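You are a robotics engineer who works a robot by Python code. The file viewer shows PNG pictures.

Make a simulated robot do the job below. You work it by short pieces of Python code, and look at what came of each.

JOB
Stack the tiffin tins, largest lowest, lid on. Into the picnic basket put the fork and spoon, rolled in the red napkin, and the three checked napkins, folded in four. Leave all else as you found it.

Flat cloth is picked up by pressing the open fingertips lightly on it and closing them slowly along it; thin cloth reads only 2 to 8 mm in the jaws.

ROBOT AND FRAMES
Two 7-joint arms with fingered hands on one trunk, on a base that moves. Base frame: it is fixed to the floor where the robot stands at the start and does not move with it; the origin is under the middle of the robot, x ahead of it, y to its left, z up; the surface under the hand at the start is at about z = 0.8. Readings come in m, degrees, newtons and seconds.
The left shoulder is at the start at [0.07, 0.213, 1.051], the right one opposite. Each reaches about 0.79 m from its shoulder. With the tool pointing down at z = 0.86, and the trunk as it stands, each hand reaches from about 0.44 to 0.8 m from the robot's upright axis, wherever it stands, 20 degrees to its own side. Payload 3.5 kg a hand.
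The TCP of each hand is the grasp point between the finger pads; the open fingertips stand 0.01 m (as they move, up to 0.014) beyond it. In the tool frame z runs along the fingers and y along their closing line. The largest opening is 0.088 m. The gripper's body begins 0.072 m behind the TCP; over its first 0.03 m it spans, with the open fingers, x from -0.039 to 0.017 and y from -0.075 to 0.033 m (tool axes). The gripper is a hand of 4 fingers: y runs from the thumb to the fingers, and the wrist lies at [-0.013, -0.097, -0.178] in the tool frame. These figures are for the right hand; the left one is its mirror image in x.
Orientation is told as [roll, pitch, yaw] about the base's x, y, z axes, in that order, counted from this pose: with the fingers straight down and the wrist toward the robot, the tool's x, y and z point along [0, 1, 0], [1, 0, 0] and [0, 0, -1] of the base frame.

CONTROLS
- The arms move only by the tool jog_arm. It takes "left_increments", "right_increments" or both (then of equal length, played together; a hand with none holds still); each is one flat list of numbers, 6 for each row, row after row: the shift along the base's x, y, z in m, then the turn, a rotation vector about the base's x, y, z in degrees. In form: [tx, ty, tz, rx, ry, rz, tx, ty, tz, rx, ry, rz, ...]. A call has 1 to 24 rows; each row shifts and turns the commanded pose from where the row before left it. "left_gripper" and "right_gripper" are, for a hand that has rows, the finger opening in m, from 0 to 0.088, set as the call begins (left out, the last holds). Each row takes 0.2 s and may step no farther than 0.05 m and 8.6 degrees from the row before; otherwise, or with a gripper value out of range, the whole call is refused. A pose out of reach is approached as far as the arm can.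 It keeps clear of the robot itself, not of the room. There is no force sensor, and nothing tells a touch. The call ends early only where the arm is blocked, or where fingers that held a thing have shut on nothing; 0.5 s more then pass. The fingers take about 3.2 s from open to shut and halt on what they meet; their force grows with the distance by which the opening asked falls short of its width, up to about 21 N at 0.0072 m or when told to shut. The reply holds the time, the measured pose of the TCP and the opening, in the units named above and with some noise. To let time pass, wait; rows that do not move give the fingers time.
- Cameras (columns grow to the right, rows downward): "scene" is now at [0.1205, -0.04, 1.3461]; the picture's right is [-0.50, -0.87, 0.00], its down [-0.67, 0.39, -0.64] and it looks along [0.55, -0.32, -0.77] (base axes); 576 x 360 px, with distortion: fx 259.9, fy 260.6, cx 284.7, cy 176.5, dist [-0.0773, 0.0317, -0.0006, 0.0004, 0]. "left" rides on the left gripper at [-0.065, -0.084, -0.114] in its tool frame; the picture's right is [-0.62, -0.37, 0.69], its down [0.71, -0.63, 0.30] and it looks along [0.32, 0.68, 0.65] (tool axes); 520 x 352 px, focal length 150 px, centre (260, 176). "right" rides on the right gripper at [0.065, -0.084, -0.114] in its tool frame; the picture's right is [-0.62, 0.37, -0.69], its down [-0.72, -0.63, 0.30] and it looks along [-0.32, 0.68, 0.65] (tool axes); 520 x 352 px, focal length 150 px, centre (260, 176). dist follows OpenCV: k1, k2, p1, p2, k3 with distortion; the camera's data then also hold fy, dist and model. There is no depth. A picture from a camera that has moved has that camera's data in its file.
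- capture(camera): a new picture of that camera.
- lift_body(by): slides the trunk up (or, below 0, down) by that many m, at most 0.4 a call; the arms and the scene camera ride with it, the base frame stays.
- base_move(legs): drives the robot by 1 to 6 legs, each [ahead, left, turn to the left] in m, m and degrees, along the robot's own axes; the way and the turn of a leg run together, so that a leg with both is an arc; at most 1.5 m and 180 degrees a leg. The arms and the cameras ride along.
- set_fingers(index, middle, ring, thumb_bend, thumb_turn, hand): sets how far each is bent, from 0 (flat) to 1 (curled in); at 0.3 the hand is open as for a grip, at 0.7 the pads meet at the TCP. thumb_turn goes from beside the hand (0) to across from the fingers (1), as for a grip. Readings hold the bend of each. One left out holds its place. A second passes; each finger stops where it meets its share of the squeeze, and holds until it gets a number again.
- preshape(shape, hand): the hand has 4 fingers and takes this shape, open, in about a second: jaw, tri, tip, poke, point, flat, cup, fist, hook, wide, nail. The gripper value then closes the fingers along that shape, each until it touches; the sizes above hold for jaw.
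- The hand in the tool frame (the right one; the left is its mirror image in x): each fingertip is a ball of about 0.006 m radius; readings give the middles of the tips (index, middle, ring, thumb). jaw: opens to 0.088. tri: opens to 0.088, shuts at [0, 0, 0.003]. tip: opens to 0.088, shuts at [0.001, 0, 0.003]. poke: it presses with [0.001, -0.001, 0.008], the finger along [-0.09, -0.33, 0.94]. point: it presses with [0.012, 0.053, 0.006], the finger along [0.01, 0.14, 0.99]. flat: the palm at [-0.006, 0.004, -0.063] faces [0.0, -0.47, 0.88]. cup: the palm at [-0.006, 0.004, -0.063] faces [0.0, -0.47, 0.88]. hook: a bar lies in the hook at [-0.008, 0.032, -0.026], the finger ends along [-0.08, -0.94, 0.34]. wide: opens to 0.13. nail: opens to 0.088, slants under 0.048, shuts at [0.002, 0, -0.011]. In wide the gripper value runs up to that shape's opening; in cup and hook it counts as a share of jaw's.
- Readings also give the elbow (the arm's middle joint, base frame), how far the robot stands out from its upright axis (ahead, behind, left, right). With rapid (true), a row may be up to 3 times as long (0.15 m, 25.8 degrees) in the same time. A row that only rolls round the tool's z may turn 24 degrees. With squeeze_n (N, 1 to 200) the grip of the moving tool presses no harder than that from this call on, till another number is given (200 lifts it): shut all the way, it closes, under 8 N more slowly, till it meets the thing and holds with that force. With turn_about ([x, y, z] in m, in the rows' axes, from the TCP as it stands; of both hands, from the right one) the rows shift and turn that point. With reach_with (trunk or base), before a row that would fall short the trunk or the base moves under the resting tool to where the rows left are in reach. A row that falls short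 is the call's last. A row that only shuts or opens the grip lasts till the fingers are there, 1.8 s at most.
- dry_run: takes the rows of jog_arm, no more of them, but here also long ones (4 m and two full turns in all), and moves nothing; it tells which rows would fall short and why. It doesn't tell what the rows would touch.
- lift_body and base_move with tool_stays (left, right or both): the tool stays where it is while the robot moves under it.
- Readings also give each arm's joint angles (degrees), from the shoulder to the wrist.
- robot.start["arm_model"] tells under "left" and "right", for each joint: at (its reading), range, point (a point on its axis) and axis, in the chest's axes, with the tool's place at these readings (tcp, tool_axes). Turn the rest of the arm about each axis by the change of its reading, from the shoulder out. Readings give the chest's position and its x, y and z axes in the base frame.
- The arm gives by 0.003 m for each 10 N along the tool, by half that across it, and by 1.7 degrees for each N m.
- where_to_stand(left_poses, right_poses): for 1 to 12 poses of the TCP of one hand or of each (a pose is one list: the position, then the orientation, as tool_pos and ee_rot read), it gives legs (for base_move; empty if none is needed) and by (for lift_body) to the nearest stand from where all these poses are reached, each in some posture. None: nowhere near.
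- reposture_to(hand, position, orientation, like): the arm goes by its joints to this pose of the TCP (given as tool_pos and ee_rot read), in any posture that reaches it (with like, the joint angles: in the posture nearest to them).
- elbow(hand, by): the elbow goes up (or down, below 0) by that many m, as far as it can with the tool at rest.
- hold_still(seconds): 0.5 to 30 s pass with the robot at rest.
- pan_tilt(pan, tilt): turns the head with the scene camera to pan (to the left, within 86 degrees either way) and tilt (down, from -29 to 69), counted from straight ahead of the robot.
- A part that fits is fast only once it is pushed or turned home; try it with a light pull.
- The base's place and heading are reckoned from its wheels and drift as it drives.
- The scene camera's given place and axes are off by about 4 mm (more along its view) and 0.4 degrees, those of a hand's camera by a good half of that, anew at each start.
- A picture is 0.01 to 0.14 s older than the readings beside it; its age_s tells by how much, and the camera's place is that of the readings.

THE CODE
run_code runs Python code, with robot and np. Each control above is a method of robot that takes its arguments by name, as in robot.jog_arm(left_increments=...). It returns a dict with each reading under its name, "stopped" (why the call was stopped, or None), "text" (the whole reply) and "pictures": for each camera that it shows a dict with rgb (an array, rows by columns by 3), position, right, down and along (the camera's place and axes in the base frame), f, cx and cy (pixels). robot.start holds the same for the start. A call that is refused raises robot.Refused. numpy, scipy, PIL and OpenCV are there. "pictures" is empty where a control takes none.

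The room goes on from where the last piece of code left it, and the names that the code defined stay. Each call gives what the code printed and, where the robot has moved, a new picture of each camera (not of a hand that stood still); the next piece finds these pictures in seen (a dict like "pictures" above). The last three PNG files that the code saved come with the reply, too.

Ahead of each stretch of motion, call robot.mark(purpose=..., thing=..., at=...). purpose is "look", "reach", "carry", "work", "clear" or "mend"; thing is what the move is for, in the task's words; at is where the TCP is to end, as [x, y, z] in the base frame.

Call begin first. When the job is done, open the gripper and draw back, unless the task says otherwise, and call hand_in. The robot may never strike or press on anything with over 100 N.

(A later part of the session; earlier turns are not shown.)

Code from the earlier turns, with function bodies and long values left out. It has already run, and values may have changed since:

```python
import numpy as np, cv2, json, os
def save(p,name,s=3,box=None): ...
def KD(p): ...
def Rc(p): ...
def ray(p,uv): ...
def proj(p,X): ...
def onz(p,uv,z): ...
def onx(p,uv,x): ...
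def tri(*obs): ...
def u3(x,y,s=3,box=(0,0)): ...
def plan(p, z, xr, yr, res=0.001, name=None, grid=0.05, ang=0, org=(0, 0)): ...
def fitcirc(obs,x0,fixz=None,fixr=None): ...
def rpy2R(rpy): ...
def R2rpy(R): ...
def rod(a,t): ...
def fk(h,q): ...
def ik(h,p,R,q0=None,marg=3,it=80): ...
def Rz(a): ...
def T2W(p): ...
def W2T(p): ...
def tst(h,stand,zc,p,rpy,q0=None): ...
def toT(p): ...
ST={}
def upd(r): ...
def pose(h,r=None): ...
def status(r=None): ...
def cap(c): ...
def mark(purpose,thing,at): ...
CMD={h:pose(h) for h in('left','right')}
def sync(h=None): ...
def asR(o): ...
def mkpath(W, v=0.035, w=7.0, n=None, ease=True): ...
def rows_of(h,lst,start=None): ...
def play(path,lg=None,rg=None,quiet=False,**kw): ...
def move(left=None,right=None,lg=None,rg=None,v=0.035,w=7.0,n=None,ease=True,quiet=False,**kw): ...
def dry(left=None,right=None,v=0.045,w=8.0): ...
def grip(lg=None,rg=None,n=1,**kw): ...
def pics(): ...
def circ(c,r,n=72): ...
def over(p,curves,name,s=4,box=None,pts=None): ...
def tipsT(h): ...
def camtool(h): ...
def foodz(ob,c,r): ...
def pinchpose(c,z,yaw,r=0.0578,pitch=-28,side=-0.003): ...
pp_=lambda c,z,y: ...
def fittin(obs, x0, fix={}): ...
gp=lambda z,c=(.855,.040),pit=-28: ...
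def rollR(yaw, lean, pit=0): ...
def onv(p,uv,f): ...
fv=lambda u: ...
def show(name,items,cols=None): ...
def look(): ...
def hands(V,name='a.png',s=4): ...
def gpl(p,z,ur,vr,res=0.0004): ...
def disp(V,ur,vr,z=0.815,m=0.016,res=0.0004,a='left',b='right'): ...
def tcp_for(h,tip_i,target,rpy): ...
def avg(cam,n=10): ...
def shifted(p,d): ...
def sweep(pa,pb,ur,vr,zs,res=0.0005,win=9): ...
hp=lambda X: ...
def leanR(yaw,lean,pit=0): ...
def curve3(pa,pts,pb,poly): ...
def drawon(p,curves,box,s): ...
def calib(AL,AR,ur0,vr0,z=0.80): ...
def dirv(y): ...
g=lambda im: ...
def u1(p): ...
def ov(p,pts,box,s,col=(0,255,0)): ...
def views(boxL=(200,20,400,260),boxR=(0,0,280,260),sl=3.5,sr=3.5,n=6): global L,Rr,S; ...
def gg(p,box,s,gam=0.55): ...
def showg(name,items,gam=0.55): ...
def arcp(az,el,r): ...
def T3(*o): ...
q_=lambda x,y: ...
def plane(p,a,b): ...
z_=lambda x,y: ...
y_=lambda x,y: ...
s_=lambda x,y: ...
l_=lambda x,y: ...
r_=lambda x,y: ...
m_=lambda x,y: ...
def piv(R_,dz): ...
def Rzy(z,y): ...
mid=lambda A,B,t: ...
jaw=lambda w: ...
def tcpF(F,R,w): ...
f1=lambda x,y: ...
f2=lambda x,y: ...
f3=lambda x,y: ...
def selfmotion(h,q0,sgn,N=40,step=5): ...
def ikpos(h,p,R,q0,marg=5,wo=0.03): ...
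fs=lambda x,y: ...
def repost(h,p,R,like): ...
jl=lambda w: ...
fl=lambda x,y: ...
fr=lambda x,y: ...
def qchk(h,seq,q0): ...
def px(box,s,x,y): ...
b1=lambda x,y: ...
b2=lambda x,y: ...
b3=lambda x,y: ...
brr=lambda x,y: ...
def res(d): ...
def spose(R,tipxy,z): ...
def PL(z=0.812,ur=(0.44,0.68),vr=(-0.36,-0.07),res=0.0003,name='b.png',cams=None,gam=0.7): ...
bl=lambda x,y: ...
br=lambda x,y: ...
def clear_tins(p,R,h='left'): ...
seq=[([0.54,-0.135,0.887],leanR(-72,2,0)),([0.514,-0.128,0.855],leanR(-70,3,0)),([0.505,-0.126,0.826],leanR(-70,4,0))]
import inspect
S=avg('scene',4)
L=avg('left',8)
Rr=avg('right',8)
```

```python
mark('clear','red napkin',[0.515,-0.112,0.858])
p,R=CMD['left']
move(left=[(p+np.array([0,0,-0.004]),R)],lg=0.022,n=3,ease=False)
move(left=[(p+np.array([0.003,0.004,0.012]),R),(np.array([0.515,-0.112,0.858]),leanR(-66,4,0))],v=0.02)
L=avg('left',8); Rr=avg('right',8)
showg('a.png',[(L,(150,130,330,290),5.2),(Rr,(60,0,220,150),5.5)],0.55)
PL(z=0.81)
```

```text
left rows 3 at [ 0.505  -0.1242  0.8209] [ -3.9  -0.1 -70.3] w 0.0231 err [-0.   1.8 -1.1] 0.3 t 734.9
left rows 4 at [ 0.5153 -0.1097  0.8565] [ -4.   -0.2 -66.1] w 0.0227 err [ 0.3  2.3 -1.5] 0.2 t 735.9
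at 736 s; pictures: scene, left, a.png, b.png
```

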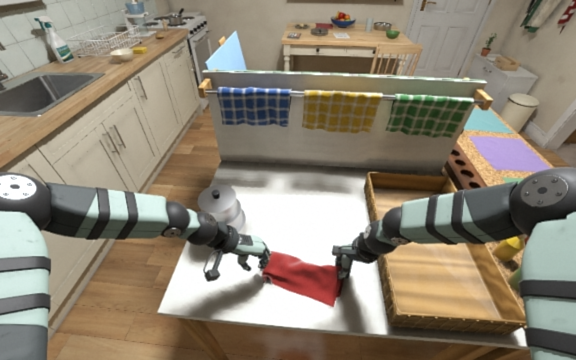

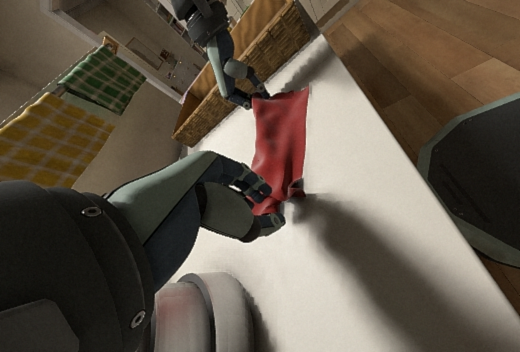

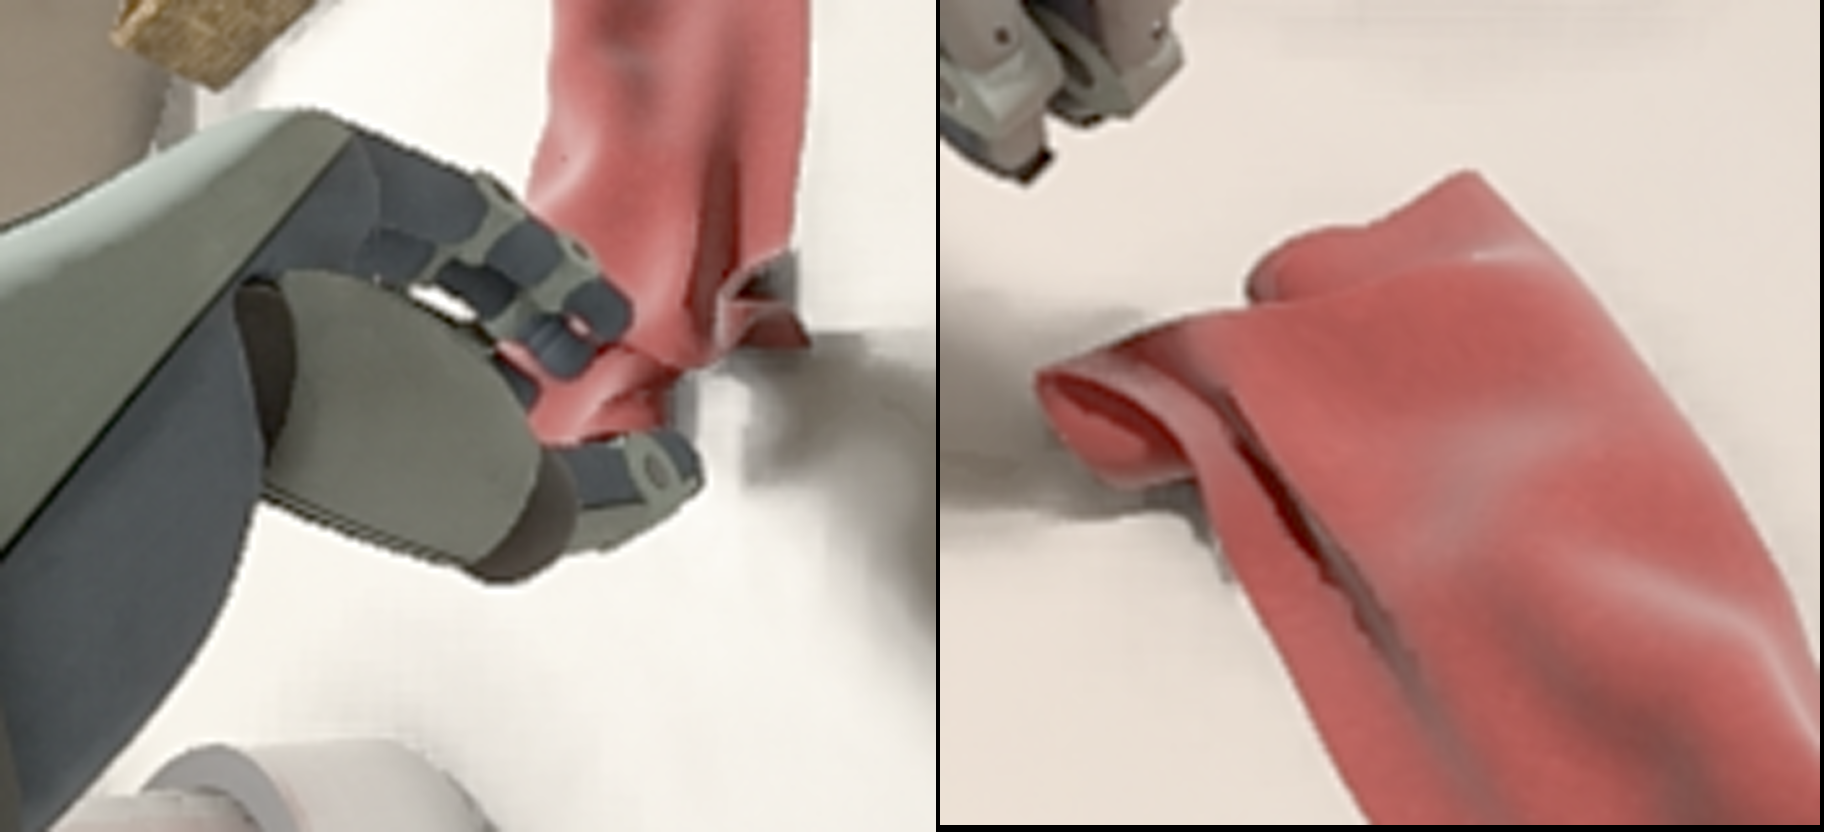

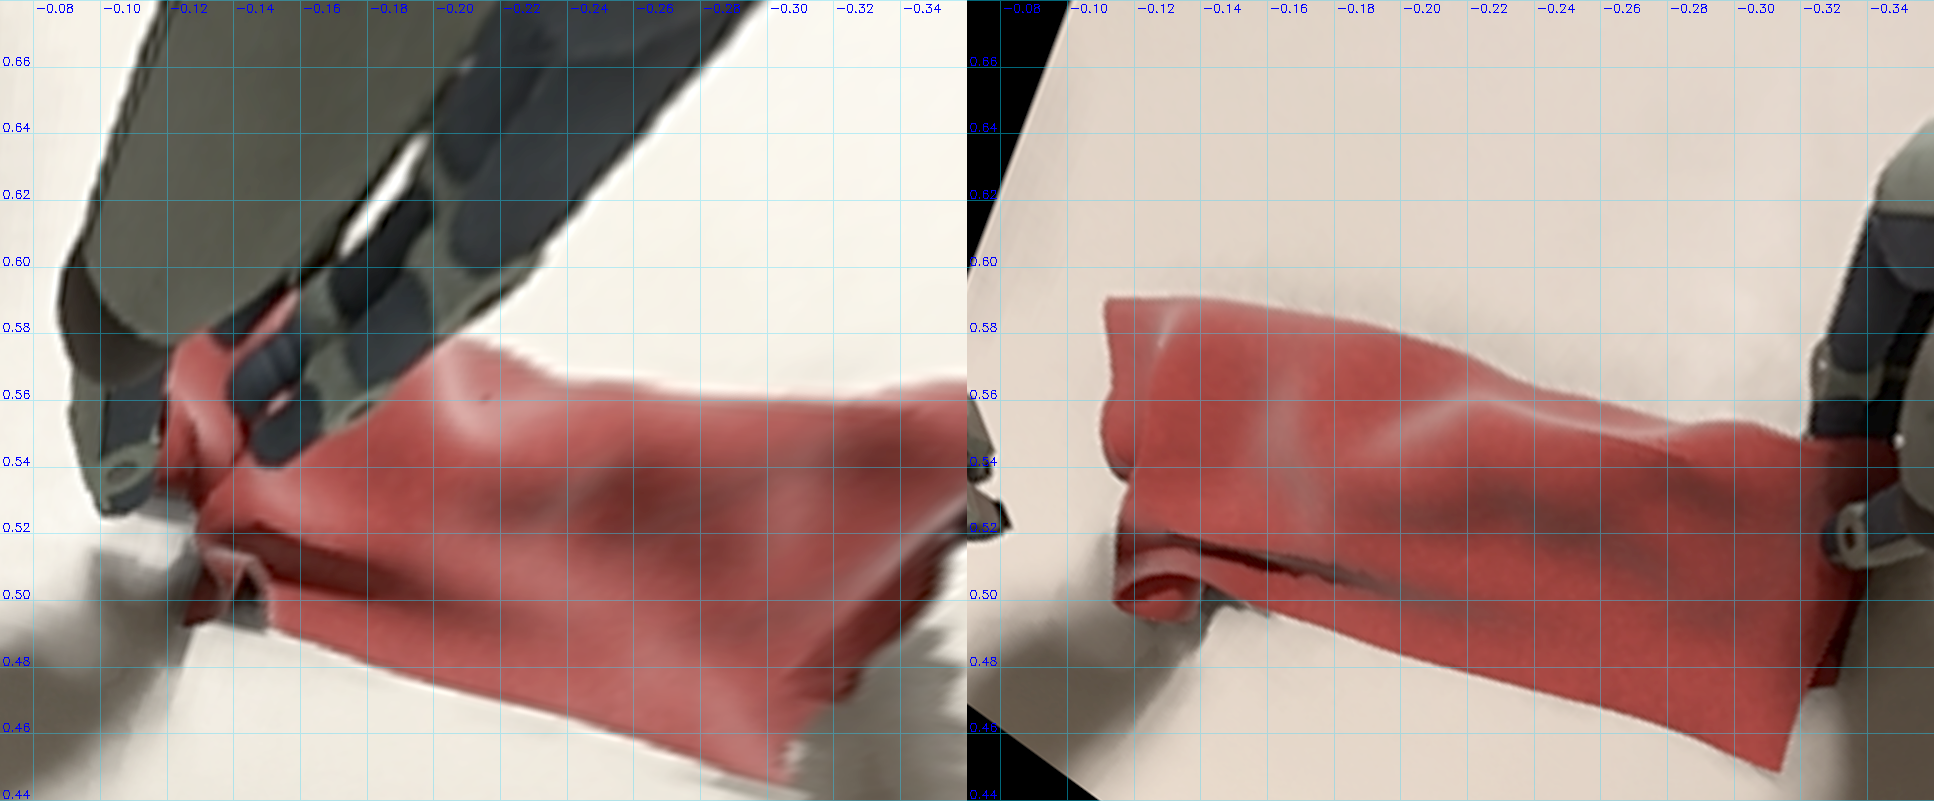

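```python
showg('c.png',[(L,(235,90,320,200),8),(Rr,(130,60,260,170),8)],0.6)
mark('reach','red napkin',[0.577,-0.122,0.81])
Pn=np.array([0.585,-0.112,0.85]);Rn=leanR(-50,4,0)
print(clear_tins(Pn,Rn)); print(clear_tins(np.array([0.577,-0.122,0.81]),leanR(-10,0,0)))
print(qchk('left',[(Pn,Rn),(np.array([0.577,-0.122,0.81]),leanR(-10,0,0))],ST['left_joint angles']))
```

```text
[0.034 0.016 0.052 0.117]
[0.052 0.074 0.107 0.175]
[106.  32.  40.  94.  11.  -6. -73.] 0.0002 [0.38 0.13 1.22]
[ 99.  23.  47. 101.  33.  31. -29.] 0.0 [0.4  0.08 1.2 ]
None
at 736 s; pictures: c.png
```

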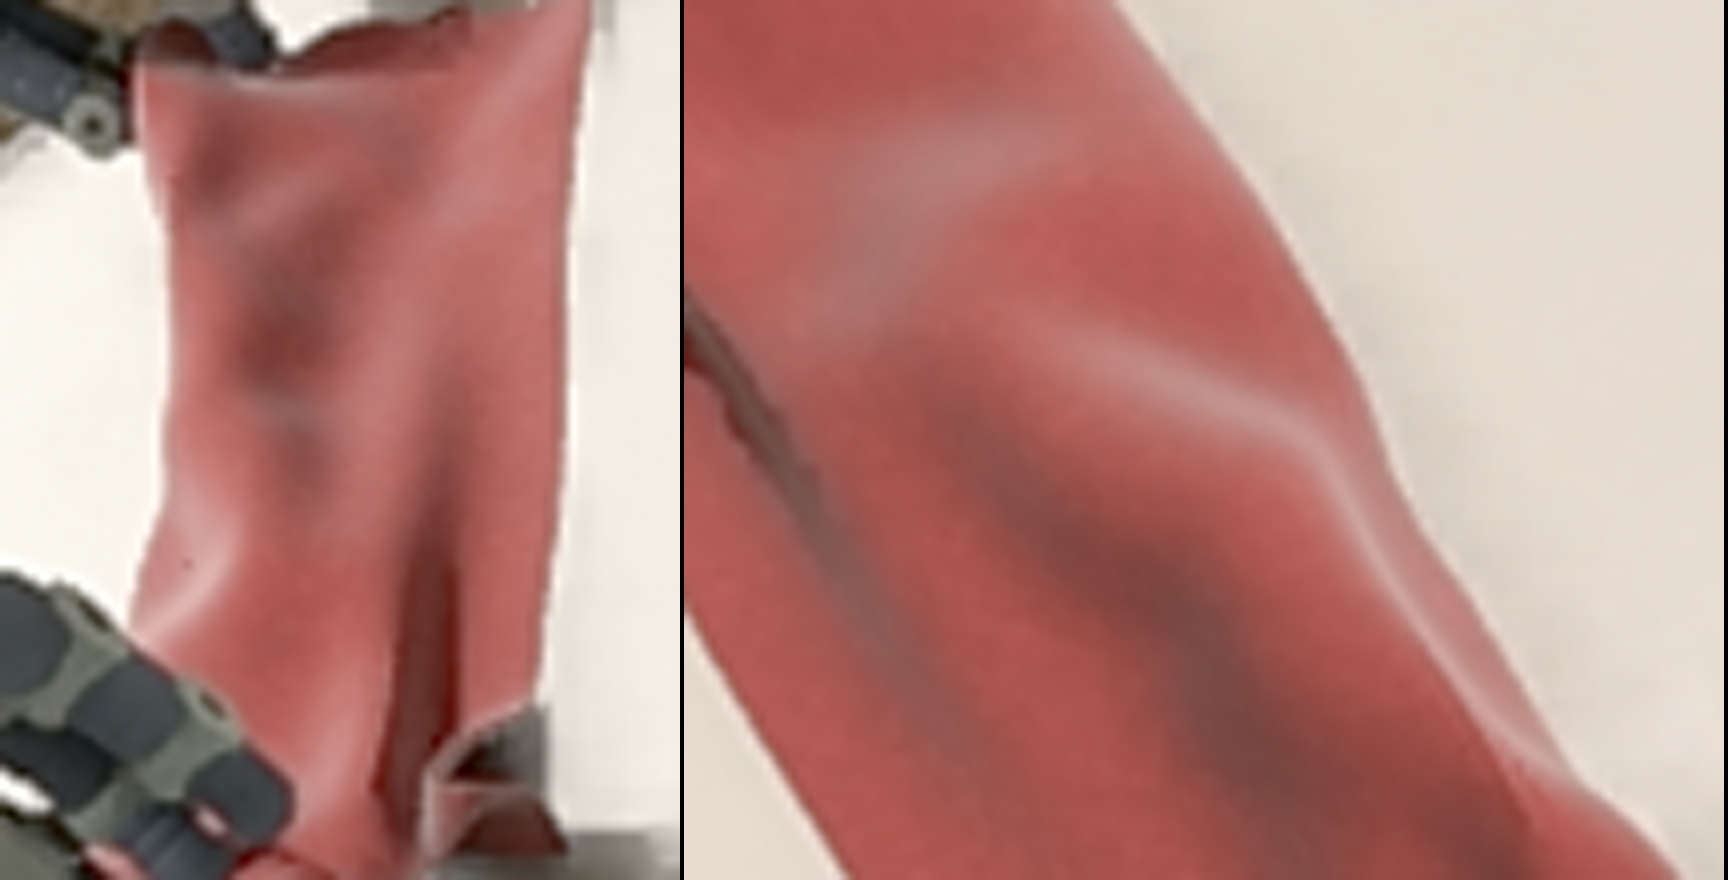

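```python
Pn=np.array([0.580,-0.116,0.848]);Rn=leanR(-46,3,0)
print(clear_tins(Pn,Rn))
move(left=[(Pn,Rn)],lg=0.056,v=0.025)
L=avg('left',8); Rr=avg('right',8)
showg('a.png',[(L,(200,130,360,290),5.5),(Rr,(60,0,220,150),5.5)],0.55)
PL(z=0.812,ur=(0.47,0.63),vr=(-0.22,-0.08),res=0.00015)
```

```text
[0.048 0.028 0.062 0.13 ]
left rows 4 at [ 0.58   -0.1143  0.8472] [ -3.1   0.  -46. ] w 0.0546 err [ 0.   1.7 -0.8] 0.1 t 737.2
at 737 s; pictures: scene, left, a.png, b.png
```

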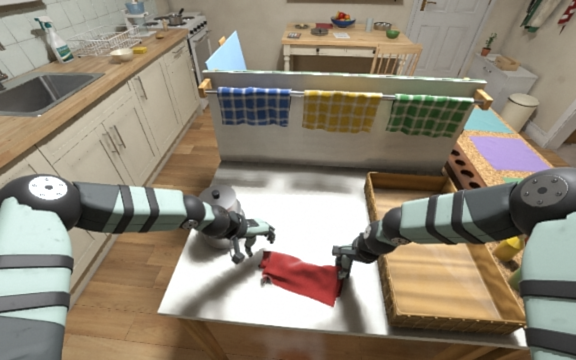

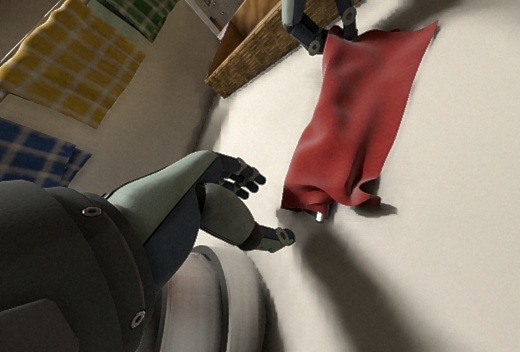

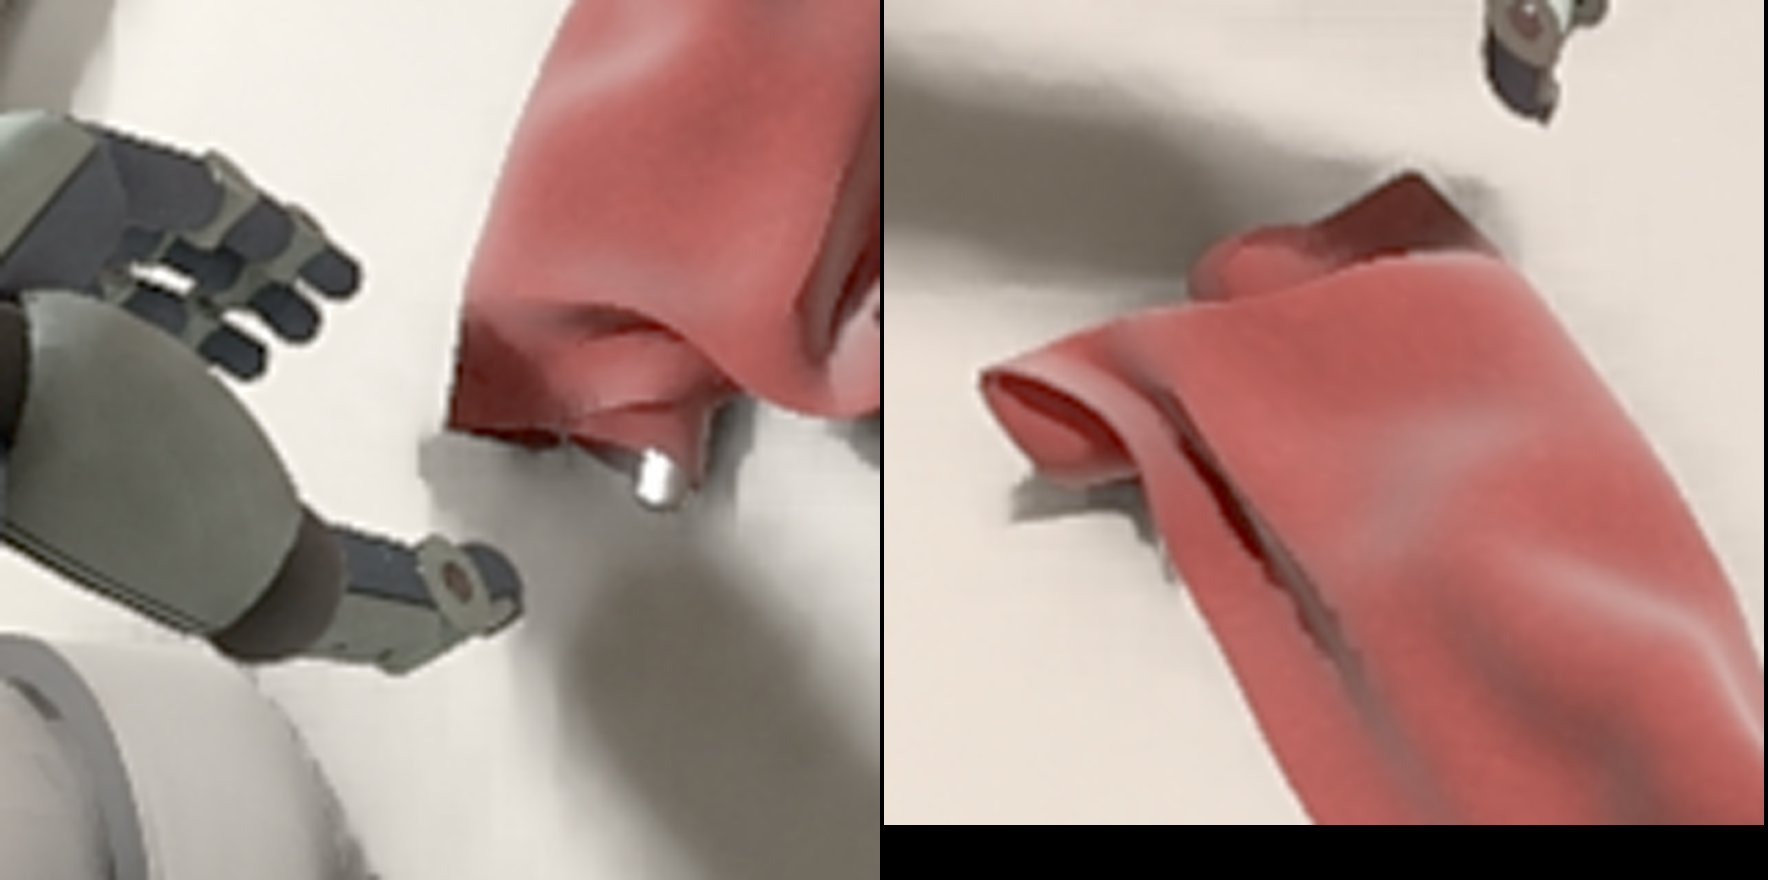

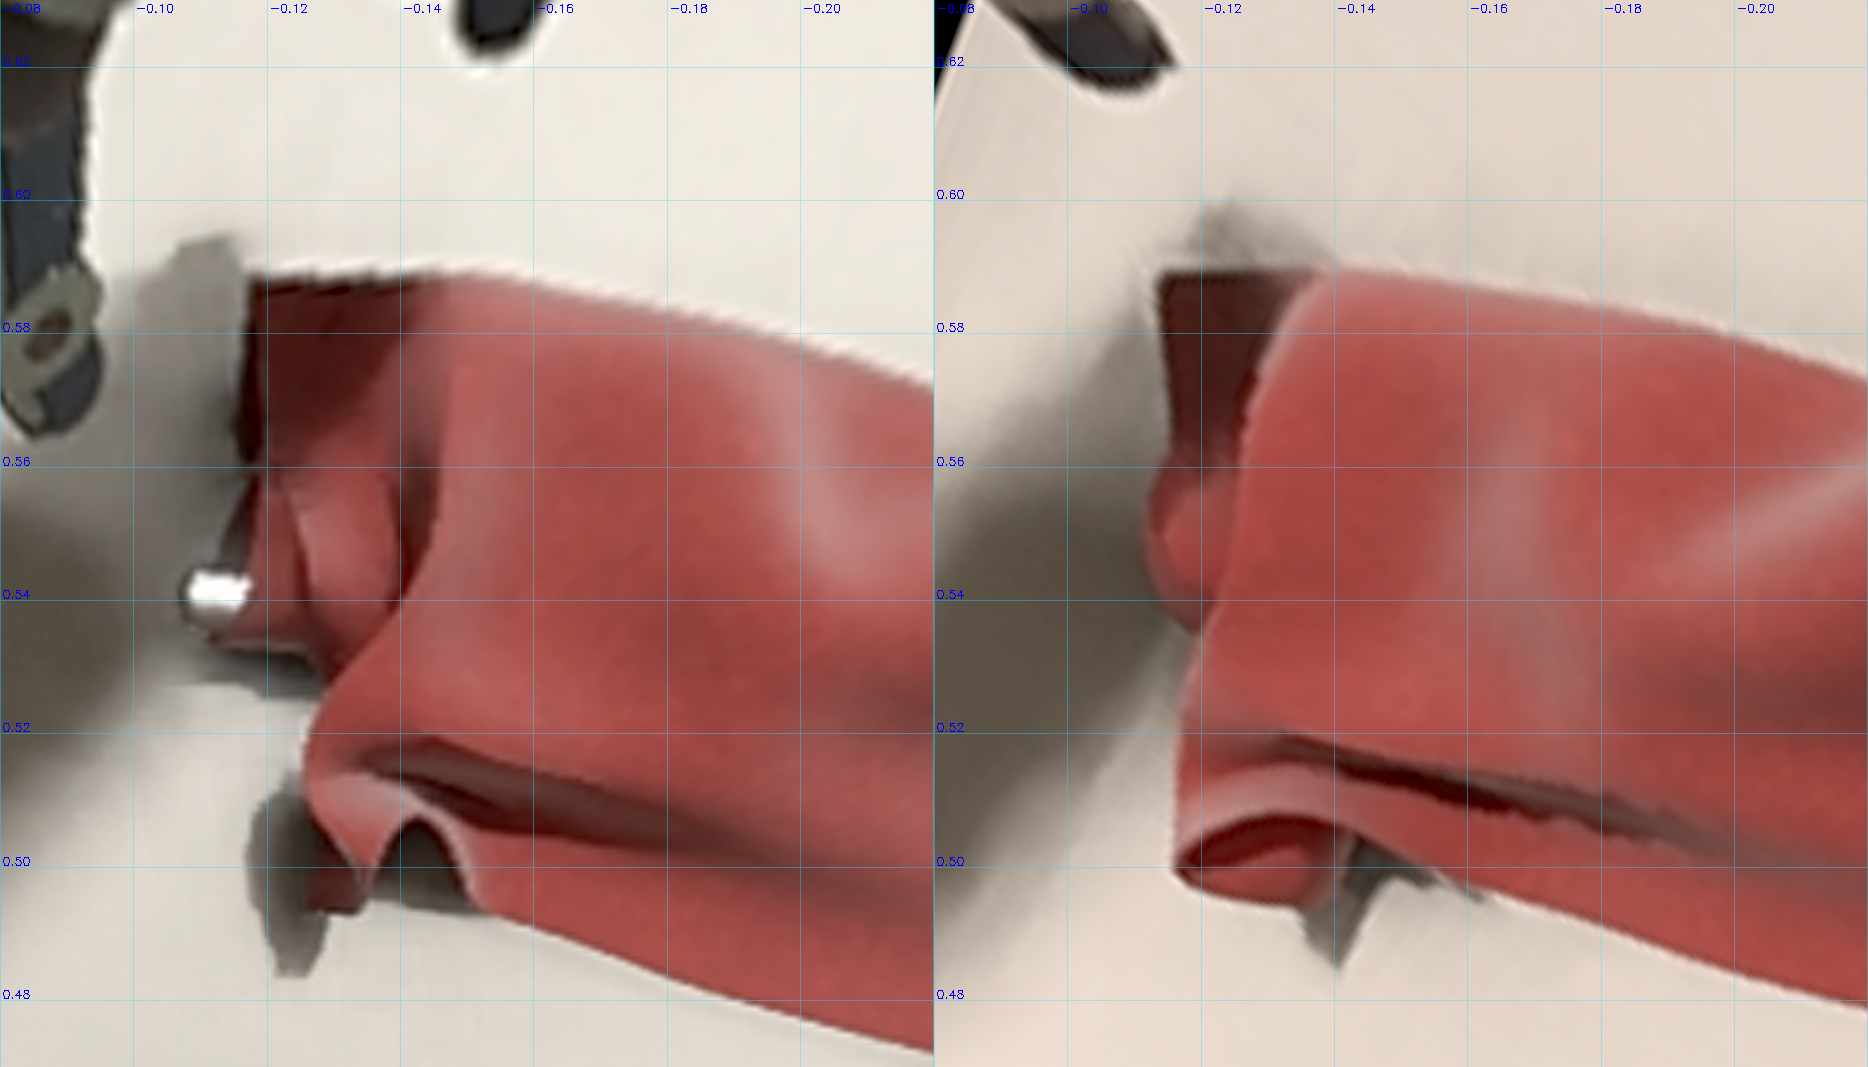

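```python
L=avg('left',16)
showg('a.png',[(L,(270,165,390,235),15)],0.45)
S=avg('scene',8)
showg('c.png',[(S,(250,240,350,310),14)],0.6)
```

```text
at 737 s; pictures: a.png, c.png
```

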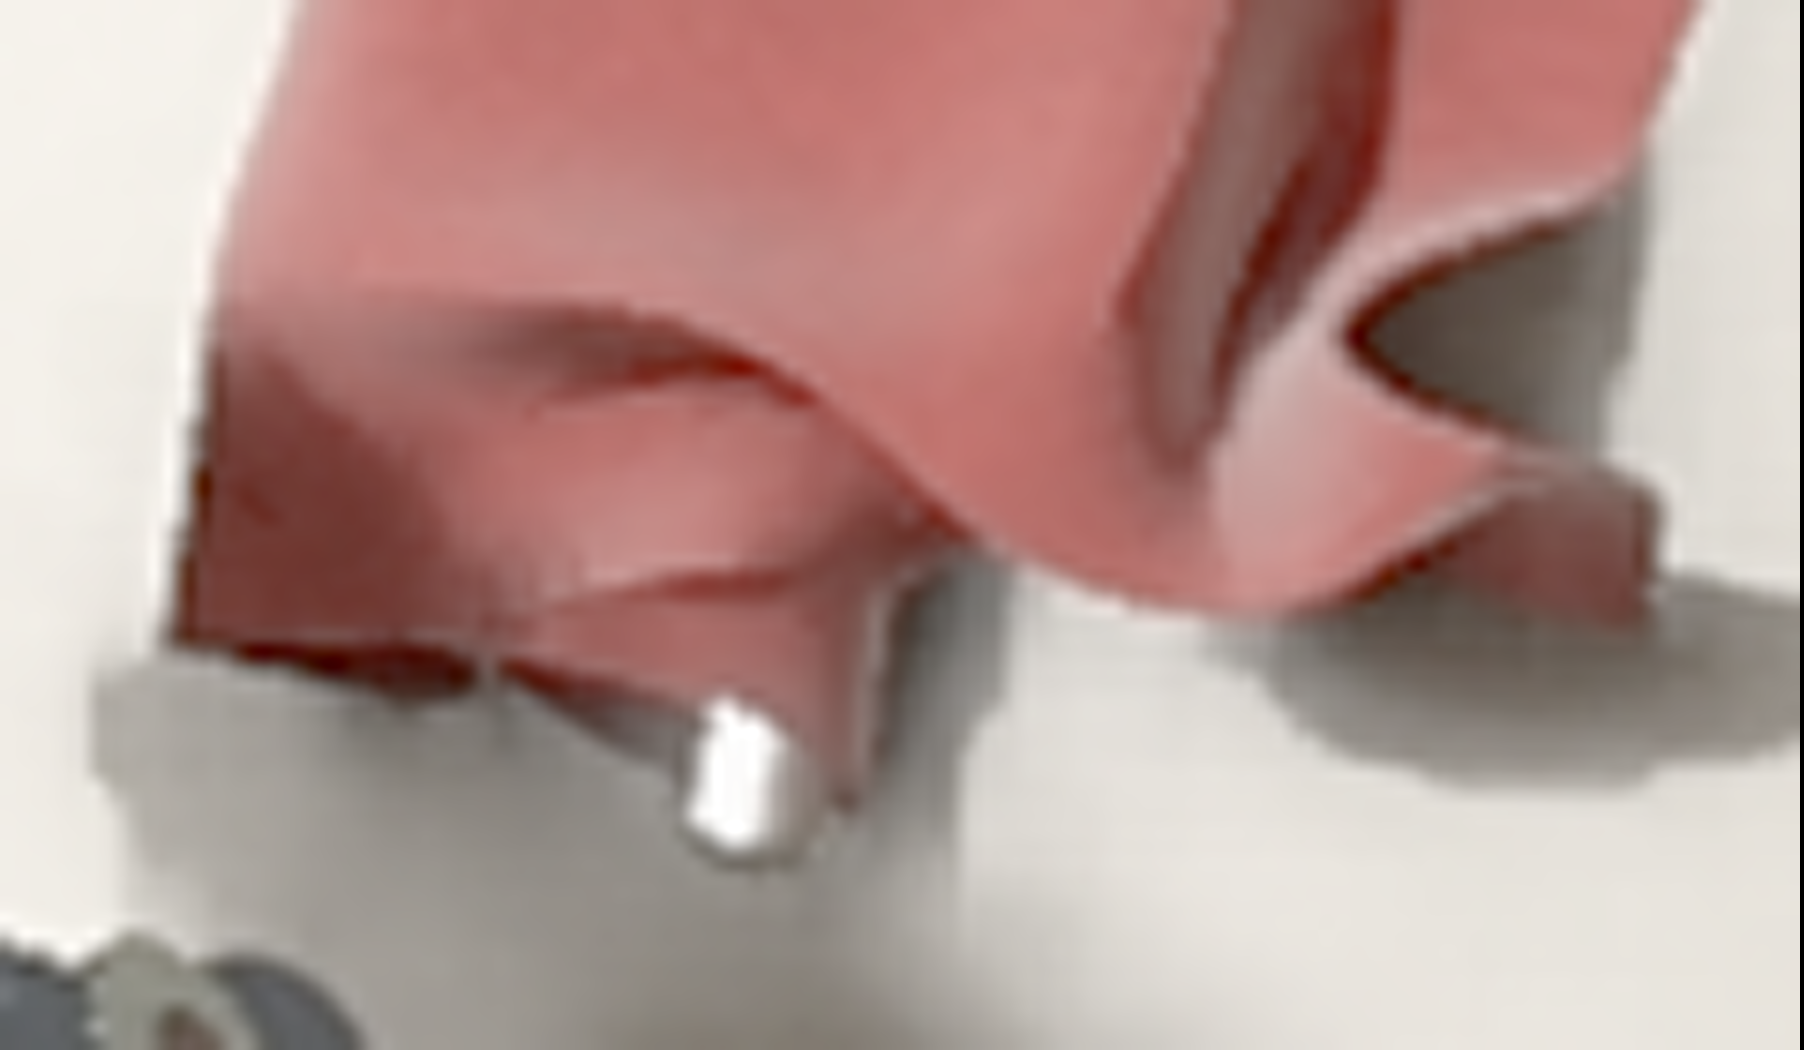

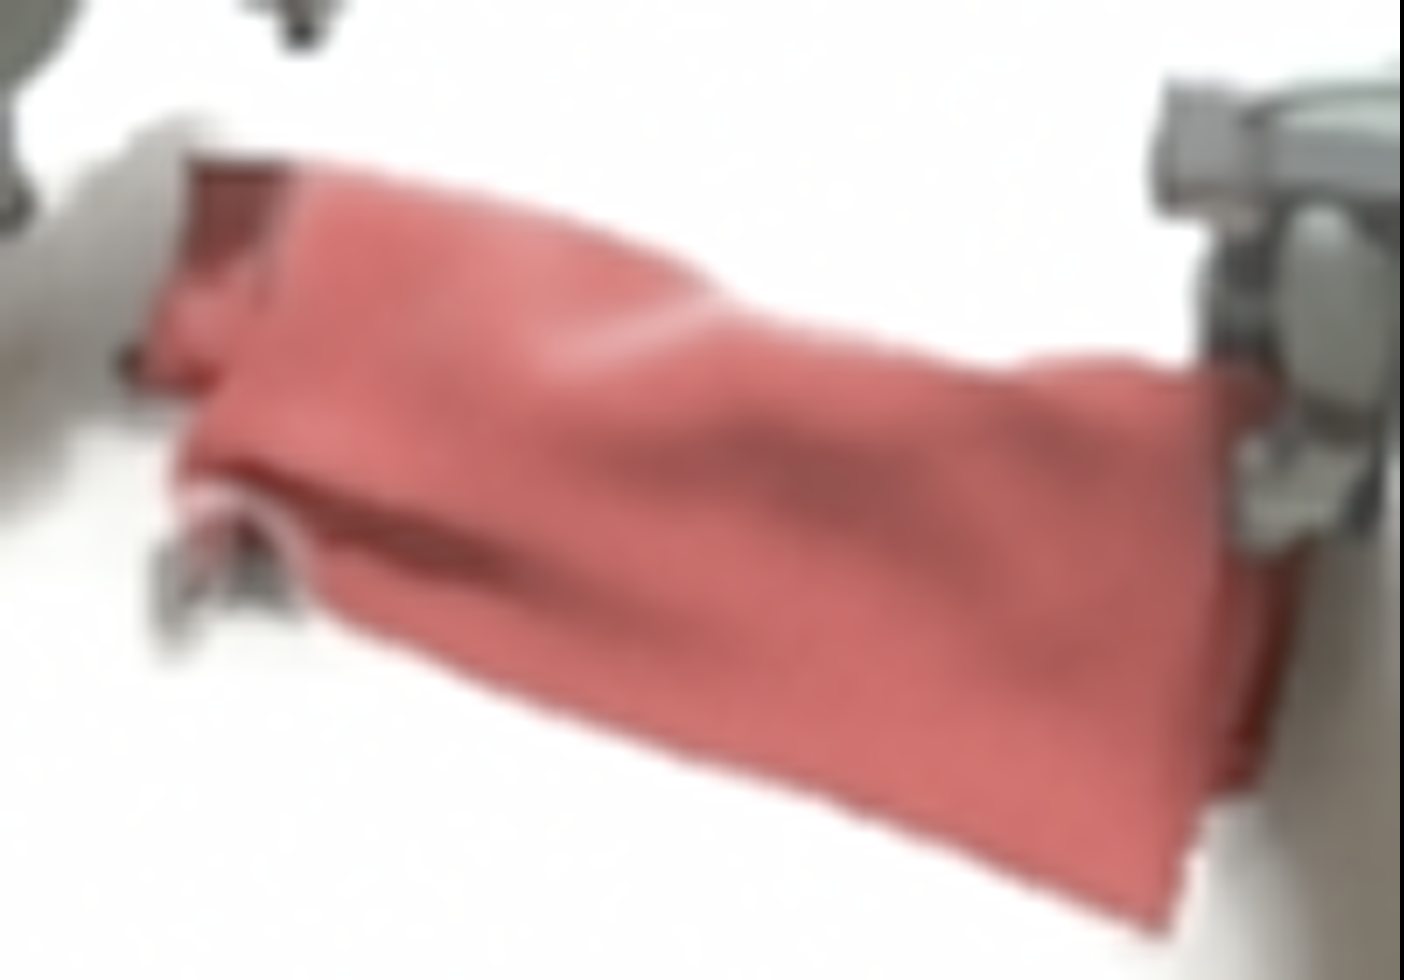

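```python
print(np.round(ST['left_fingertips'],4)); print(np.round(jl(0.036),4))
Rp=leanR(-5,0,4)
th=np.array([0.554,-0.1275,0.8098])
w0=0.037
P0=th-Rp@jl(w0)[3]
print(P0,(P0+(Rp@jl(w0).T).T).round(4))
print(clear_tins(P0,Rp))
mark('reach','red napkin',list(P0))
move(left=[(P0+np.array([0,0.003,0.028]),leanR(-14,1,3)),(P0+np.array([0,0,0.014]),Rp)],lg=w0,v=0.025)
print(tipsT('left').round(4))
L=avg('left',8); Rr=avg('right',8)
showg('a.png',[(L,(200,110,380,270),5.2),(Rr,(60,0,220,150),5.5)],0.5)
```

```text
[[-0.0051  0.033   0.0031]
 [ 0.0086  0.0347  0.0027]
 [ 0.0229  0.0339 -0.0002]
 [ 0.0006 -0.0344  0.0015]]
[[-0.005  0.024  0.003]
 [ 0.009  0.024  0.003]
 [ 0.023  0.024  0.   ]
 [-0.    -0.025  0.003]]
[ 0.5795 -0.1297  0.811 ] [[ 0.6033 -0.1368  0.8063]
 [ 0.6045 -0.1229  0.8063]
 [ 0.6059 -0.109   0.8093]
 [ 0.554  -0.1275  0.8098]]
[0.054 0.075 0.108 0.178]
left rows 7 at [ 0.5798 -0.1277  0.8245] [ 0.1  4.  -5. ] w 0.0371 err [ 0.2  2.  -0.5] 0.1 t 739.0
[[ 0.6043 -0.1351  0.8198]
 [ 0.6041 -0.1203  0.8202]
 [ 0.6064 -0.1066  0.8233]
 [ 0.5551 -0.1258  0.8246]]
at 739 s; pictures: scene, left, a.png
```

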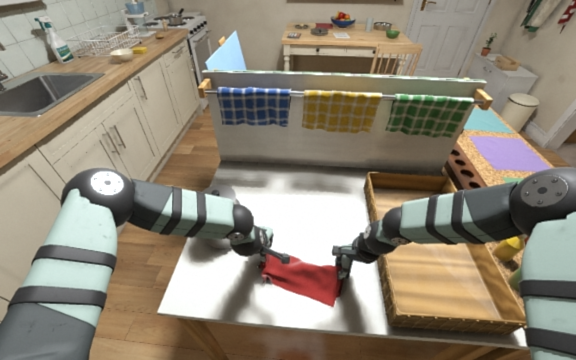

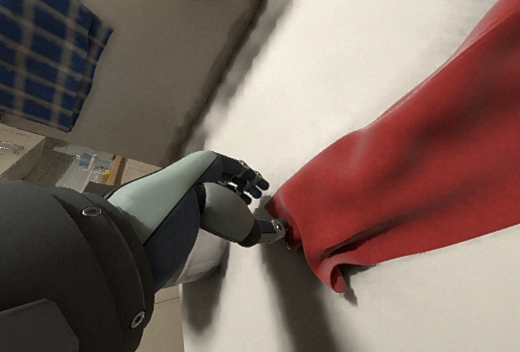

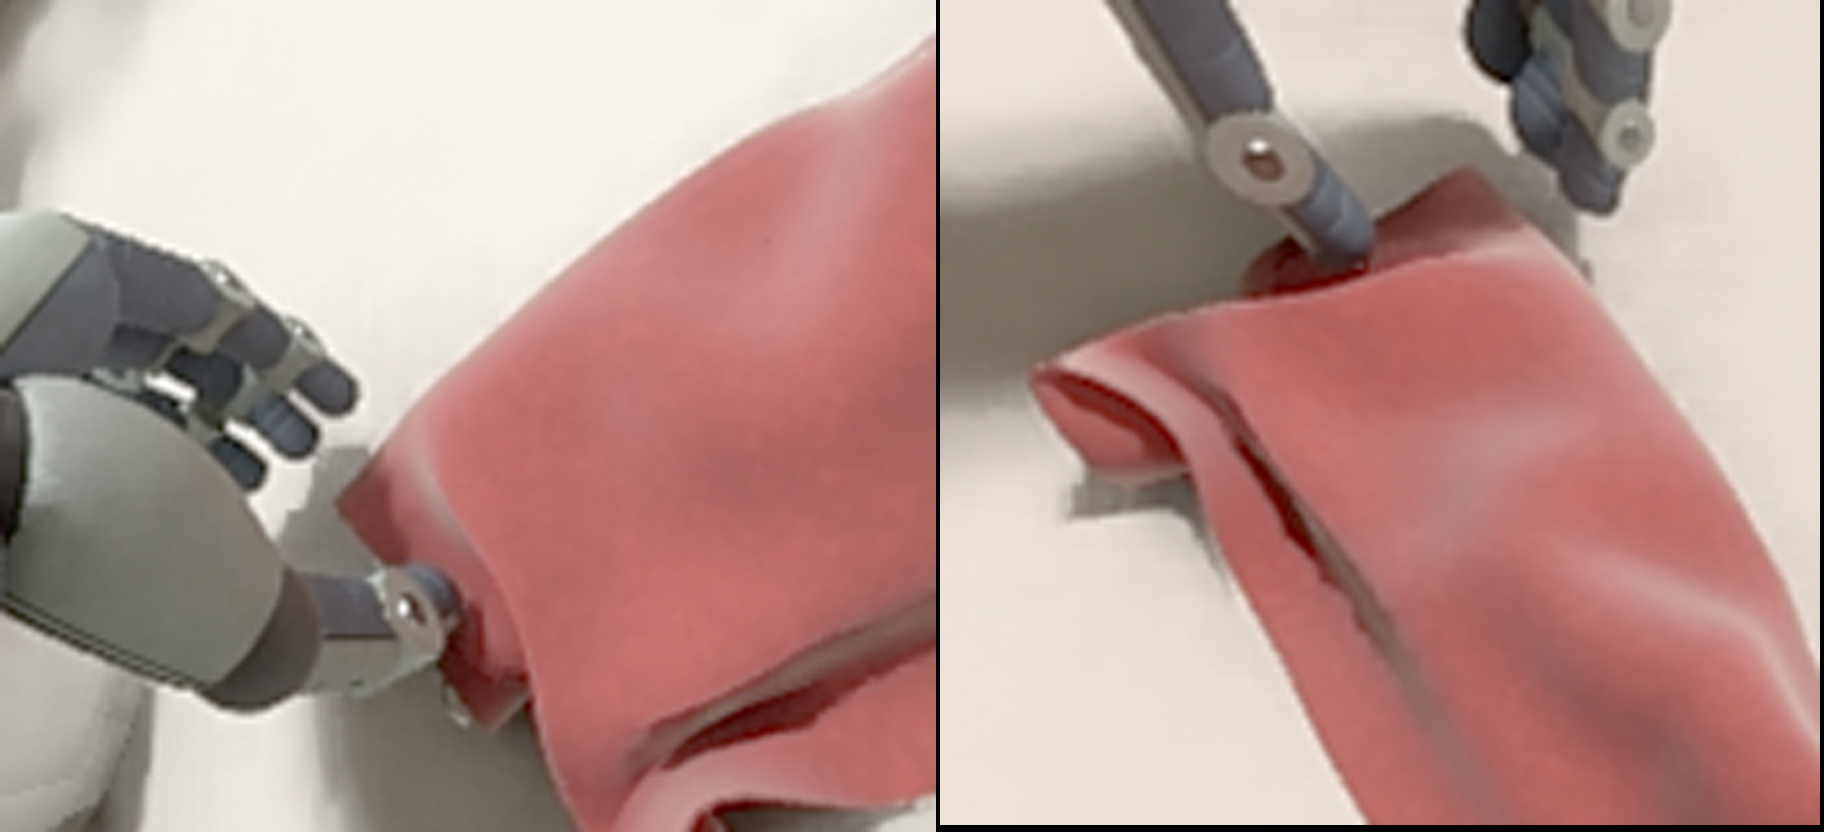

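```python
L0,R0_=L,Rr
P0=P0+np.array([-0.0005,-0.0035,0])
move(left=[(P0+np.array([0,0,0.0045]),Rp)],n=3)
print(tipsT('left').round(4))
L=avg('left',8); Rr=avg('right',8)
showg('a.png',[(L,(220,140,360,280),6.2),(Rr,(70,0,200,130),6.5)],0.5)
showg('c.png',[(R0_,(70,0,300,260),4),(Rr,(70,0,300,260),4)],0.6)
```

```text
left rows 3 at [ 0.5791 -0.1313  0.8146] [ 0.1  4.  -5.2] w 0.0371 err [ 0.1  1.9 -0.9] 0.2 t 739.8
[[ 0.6036 -0.1388  0.8099]
 [ 0.6034 -0.124   0.8103]
 [ 0.6058 -0.1103  0.8134]
 [ 0.5544 -0.1293  0.8147]]
at 740 s; pictures: scene, left, a.png, c.png
```

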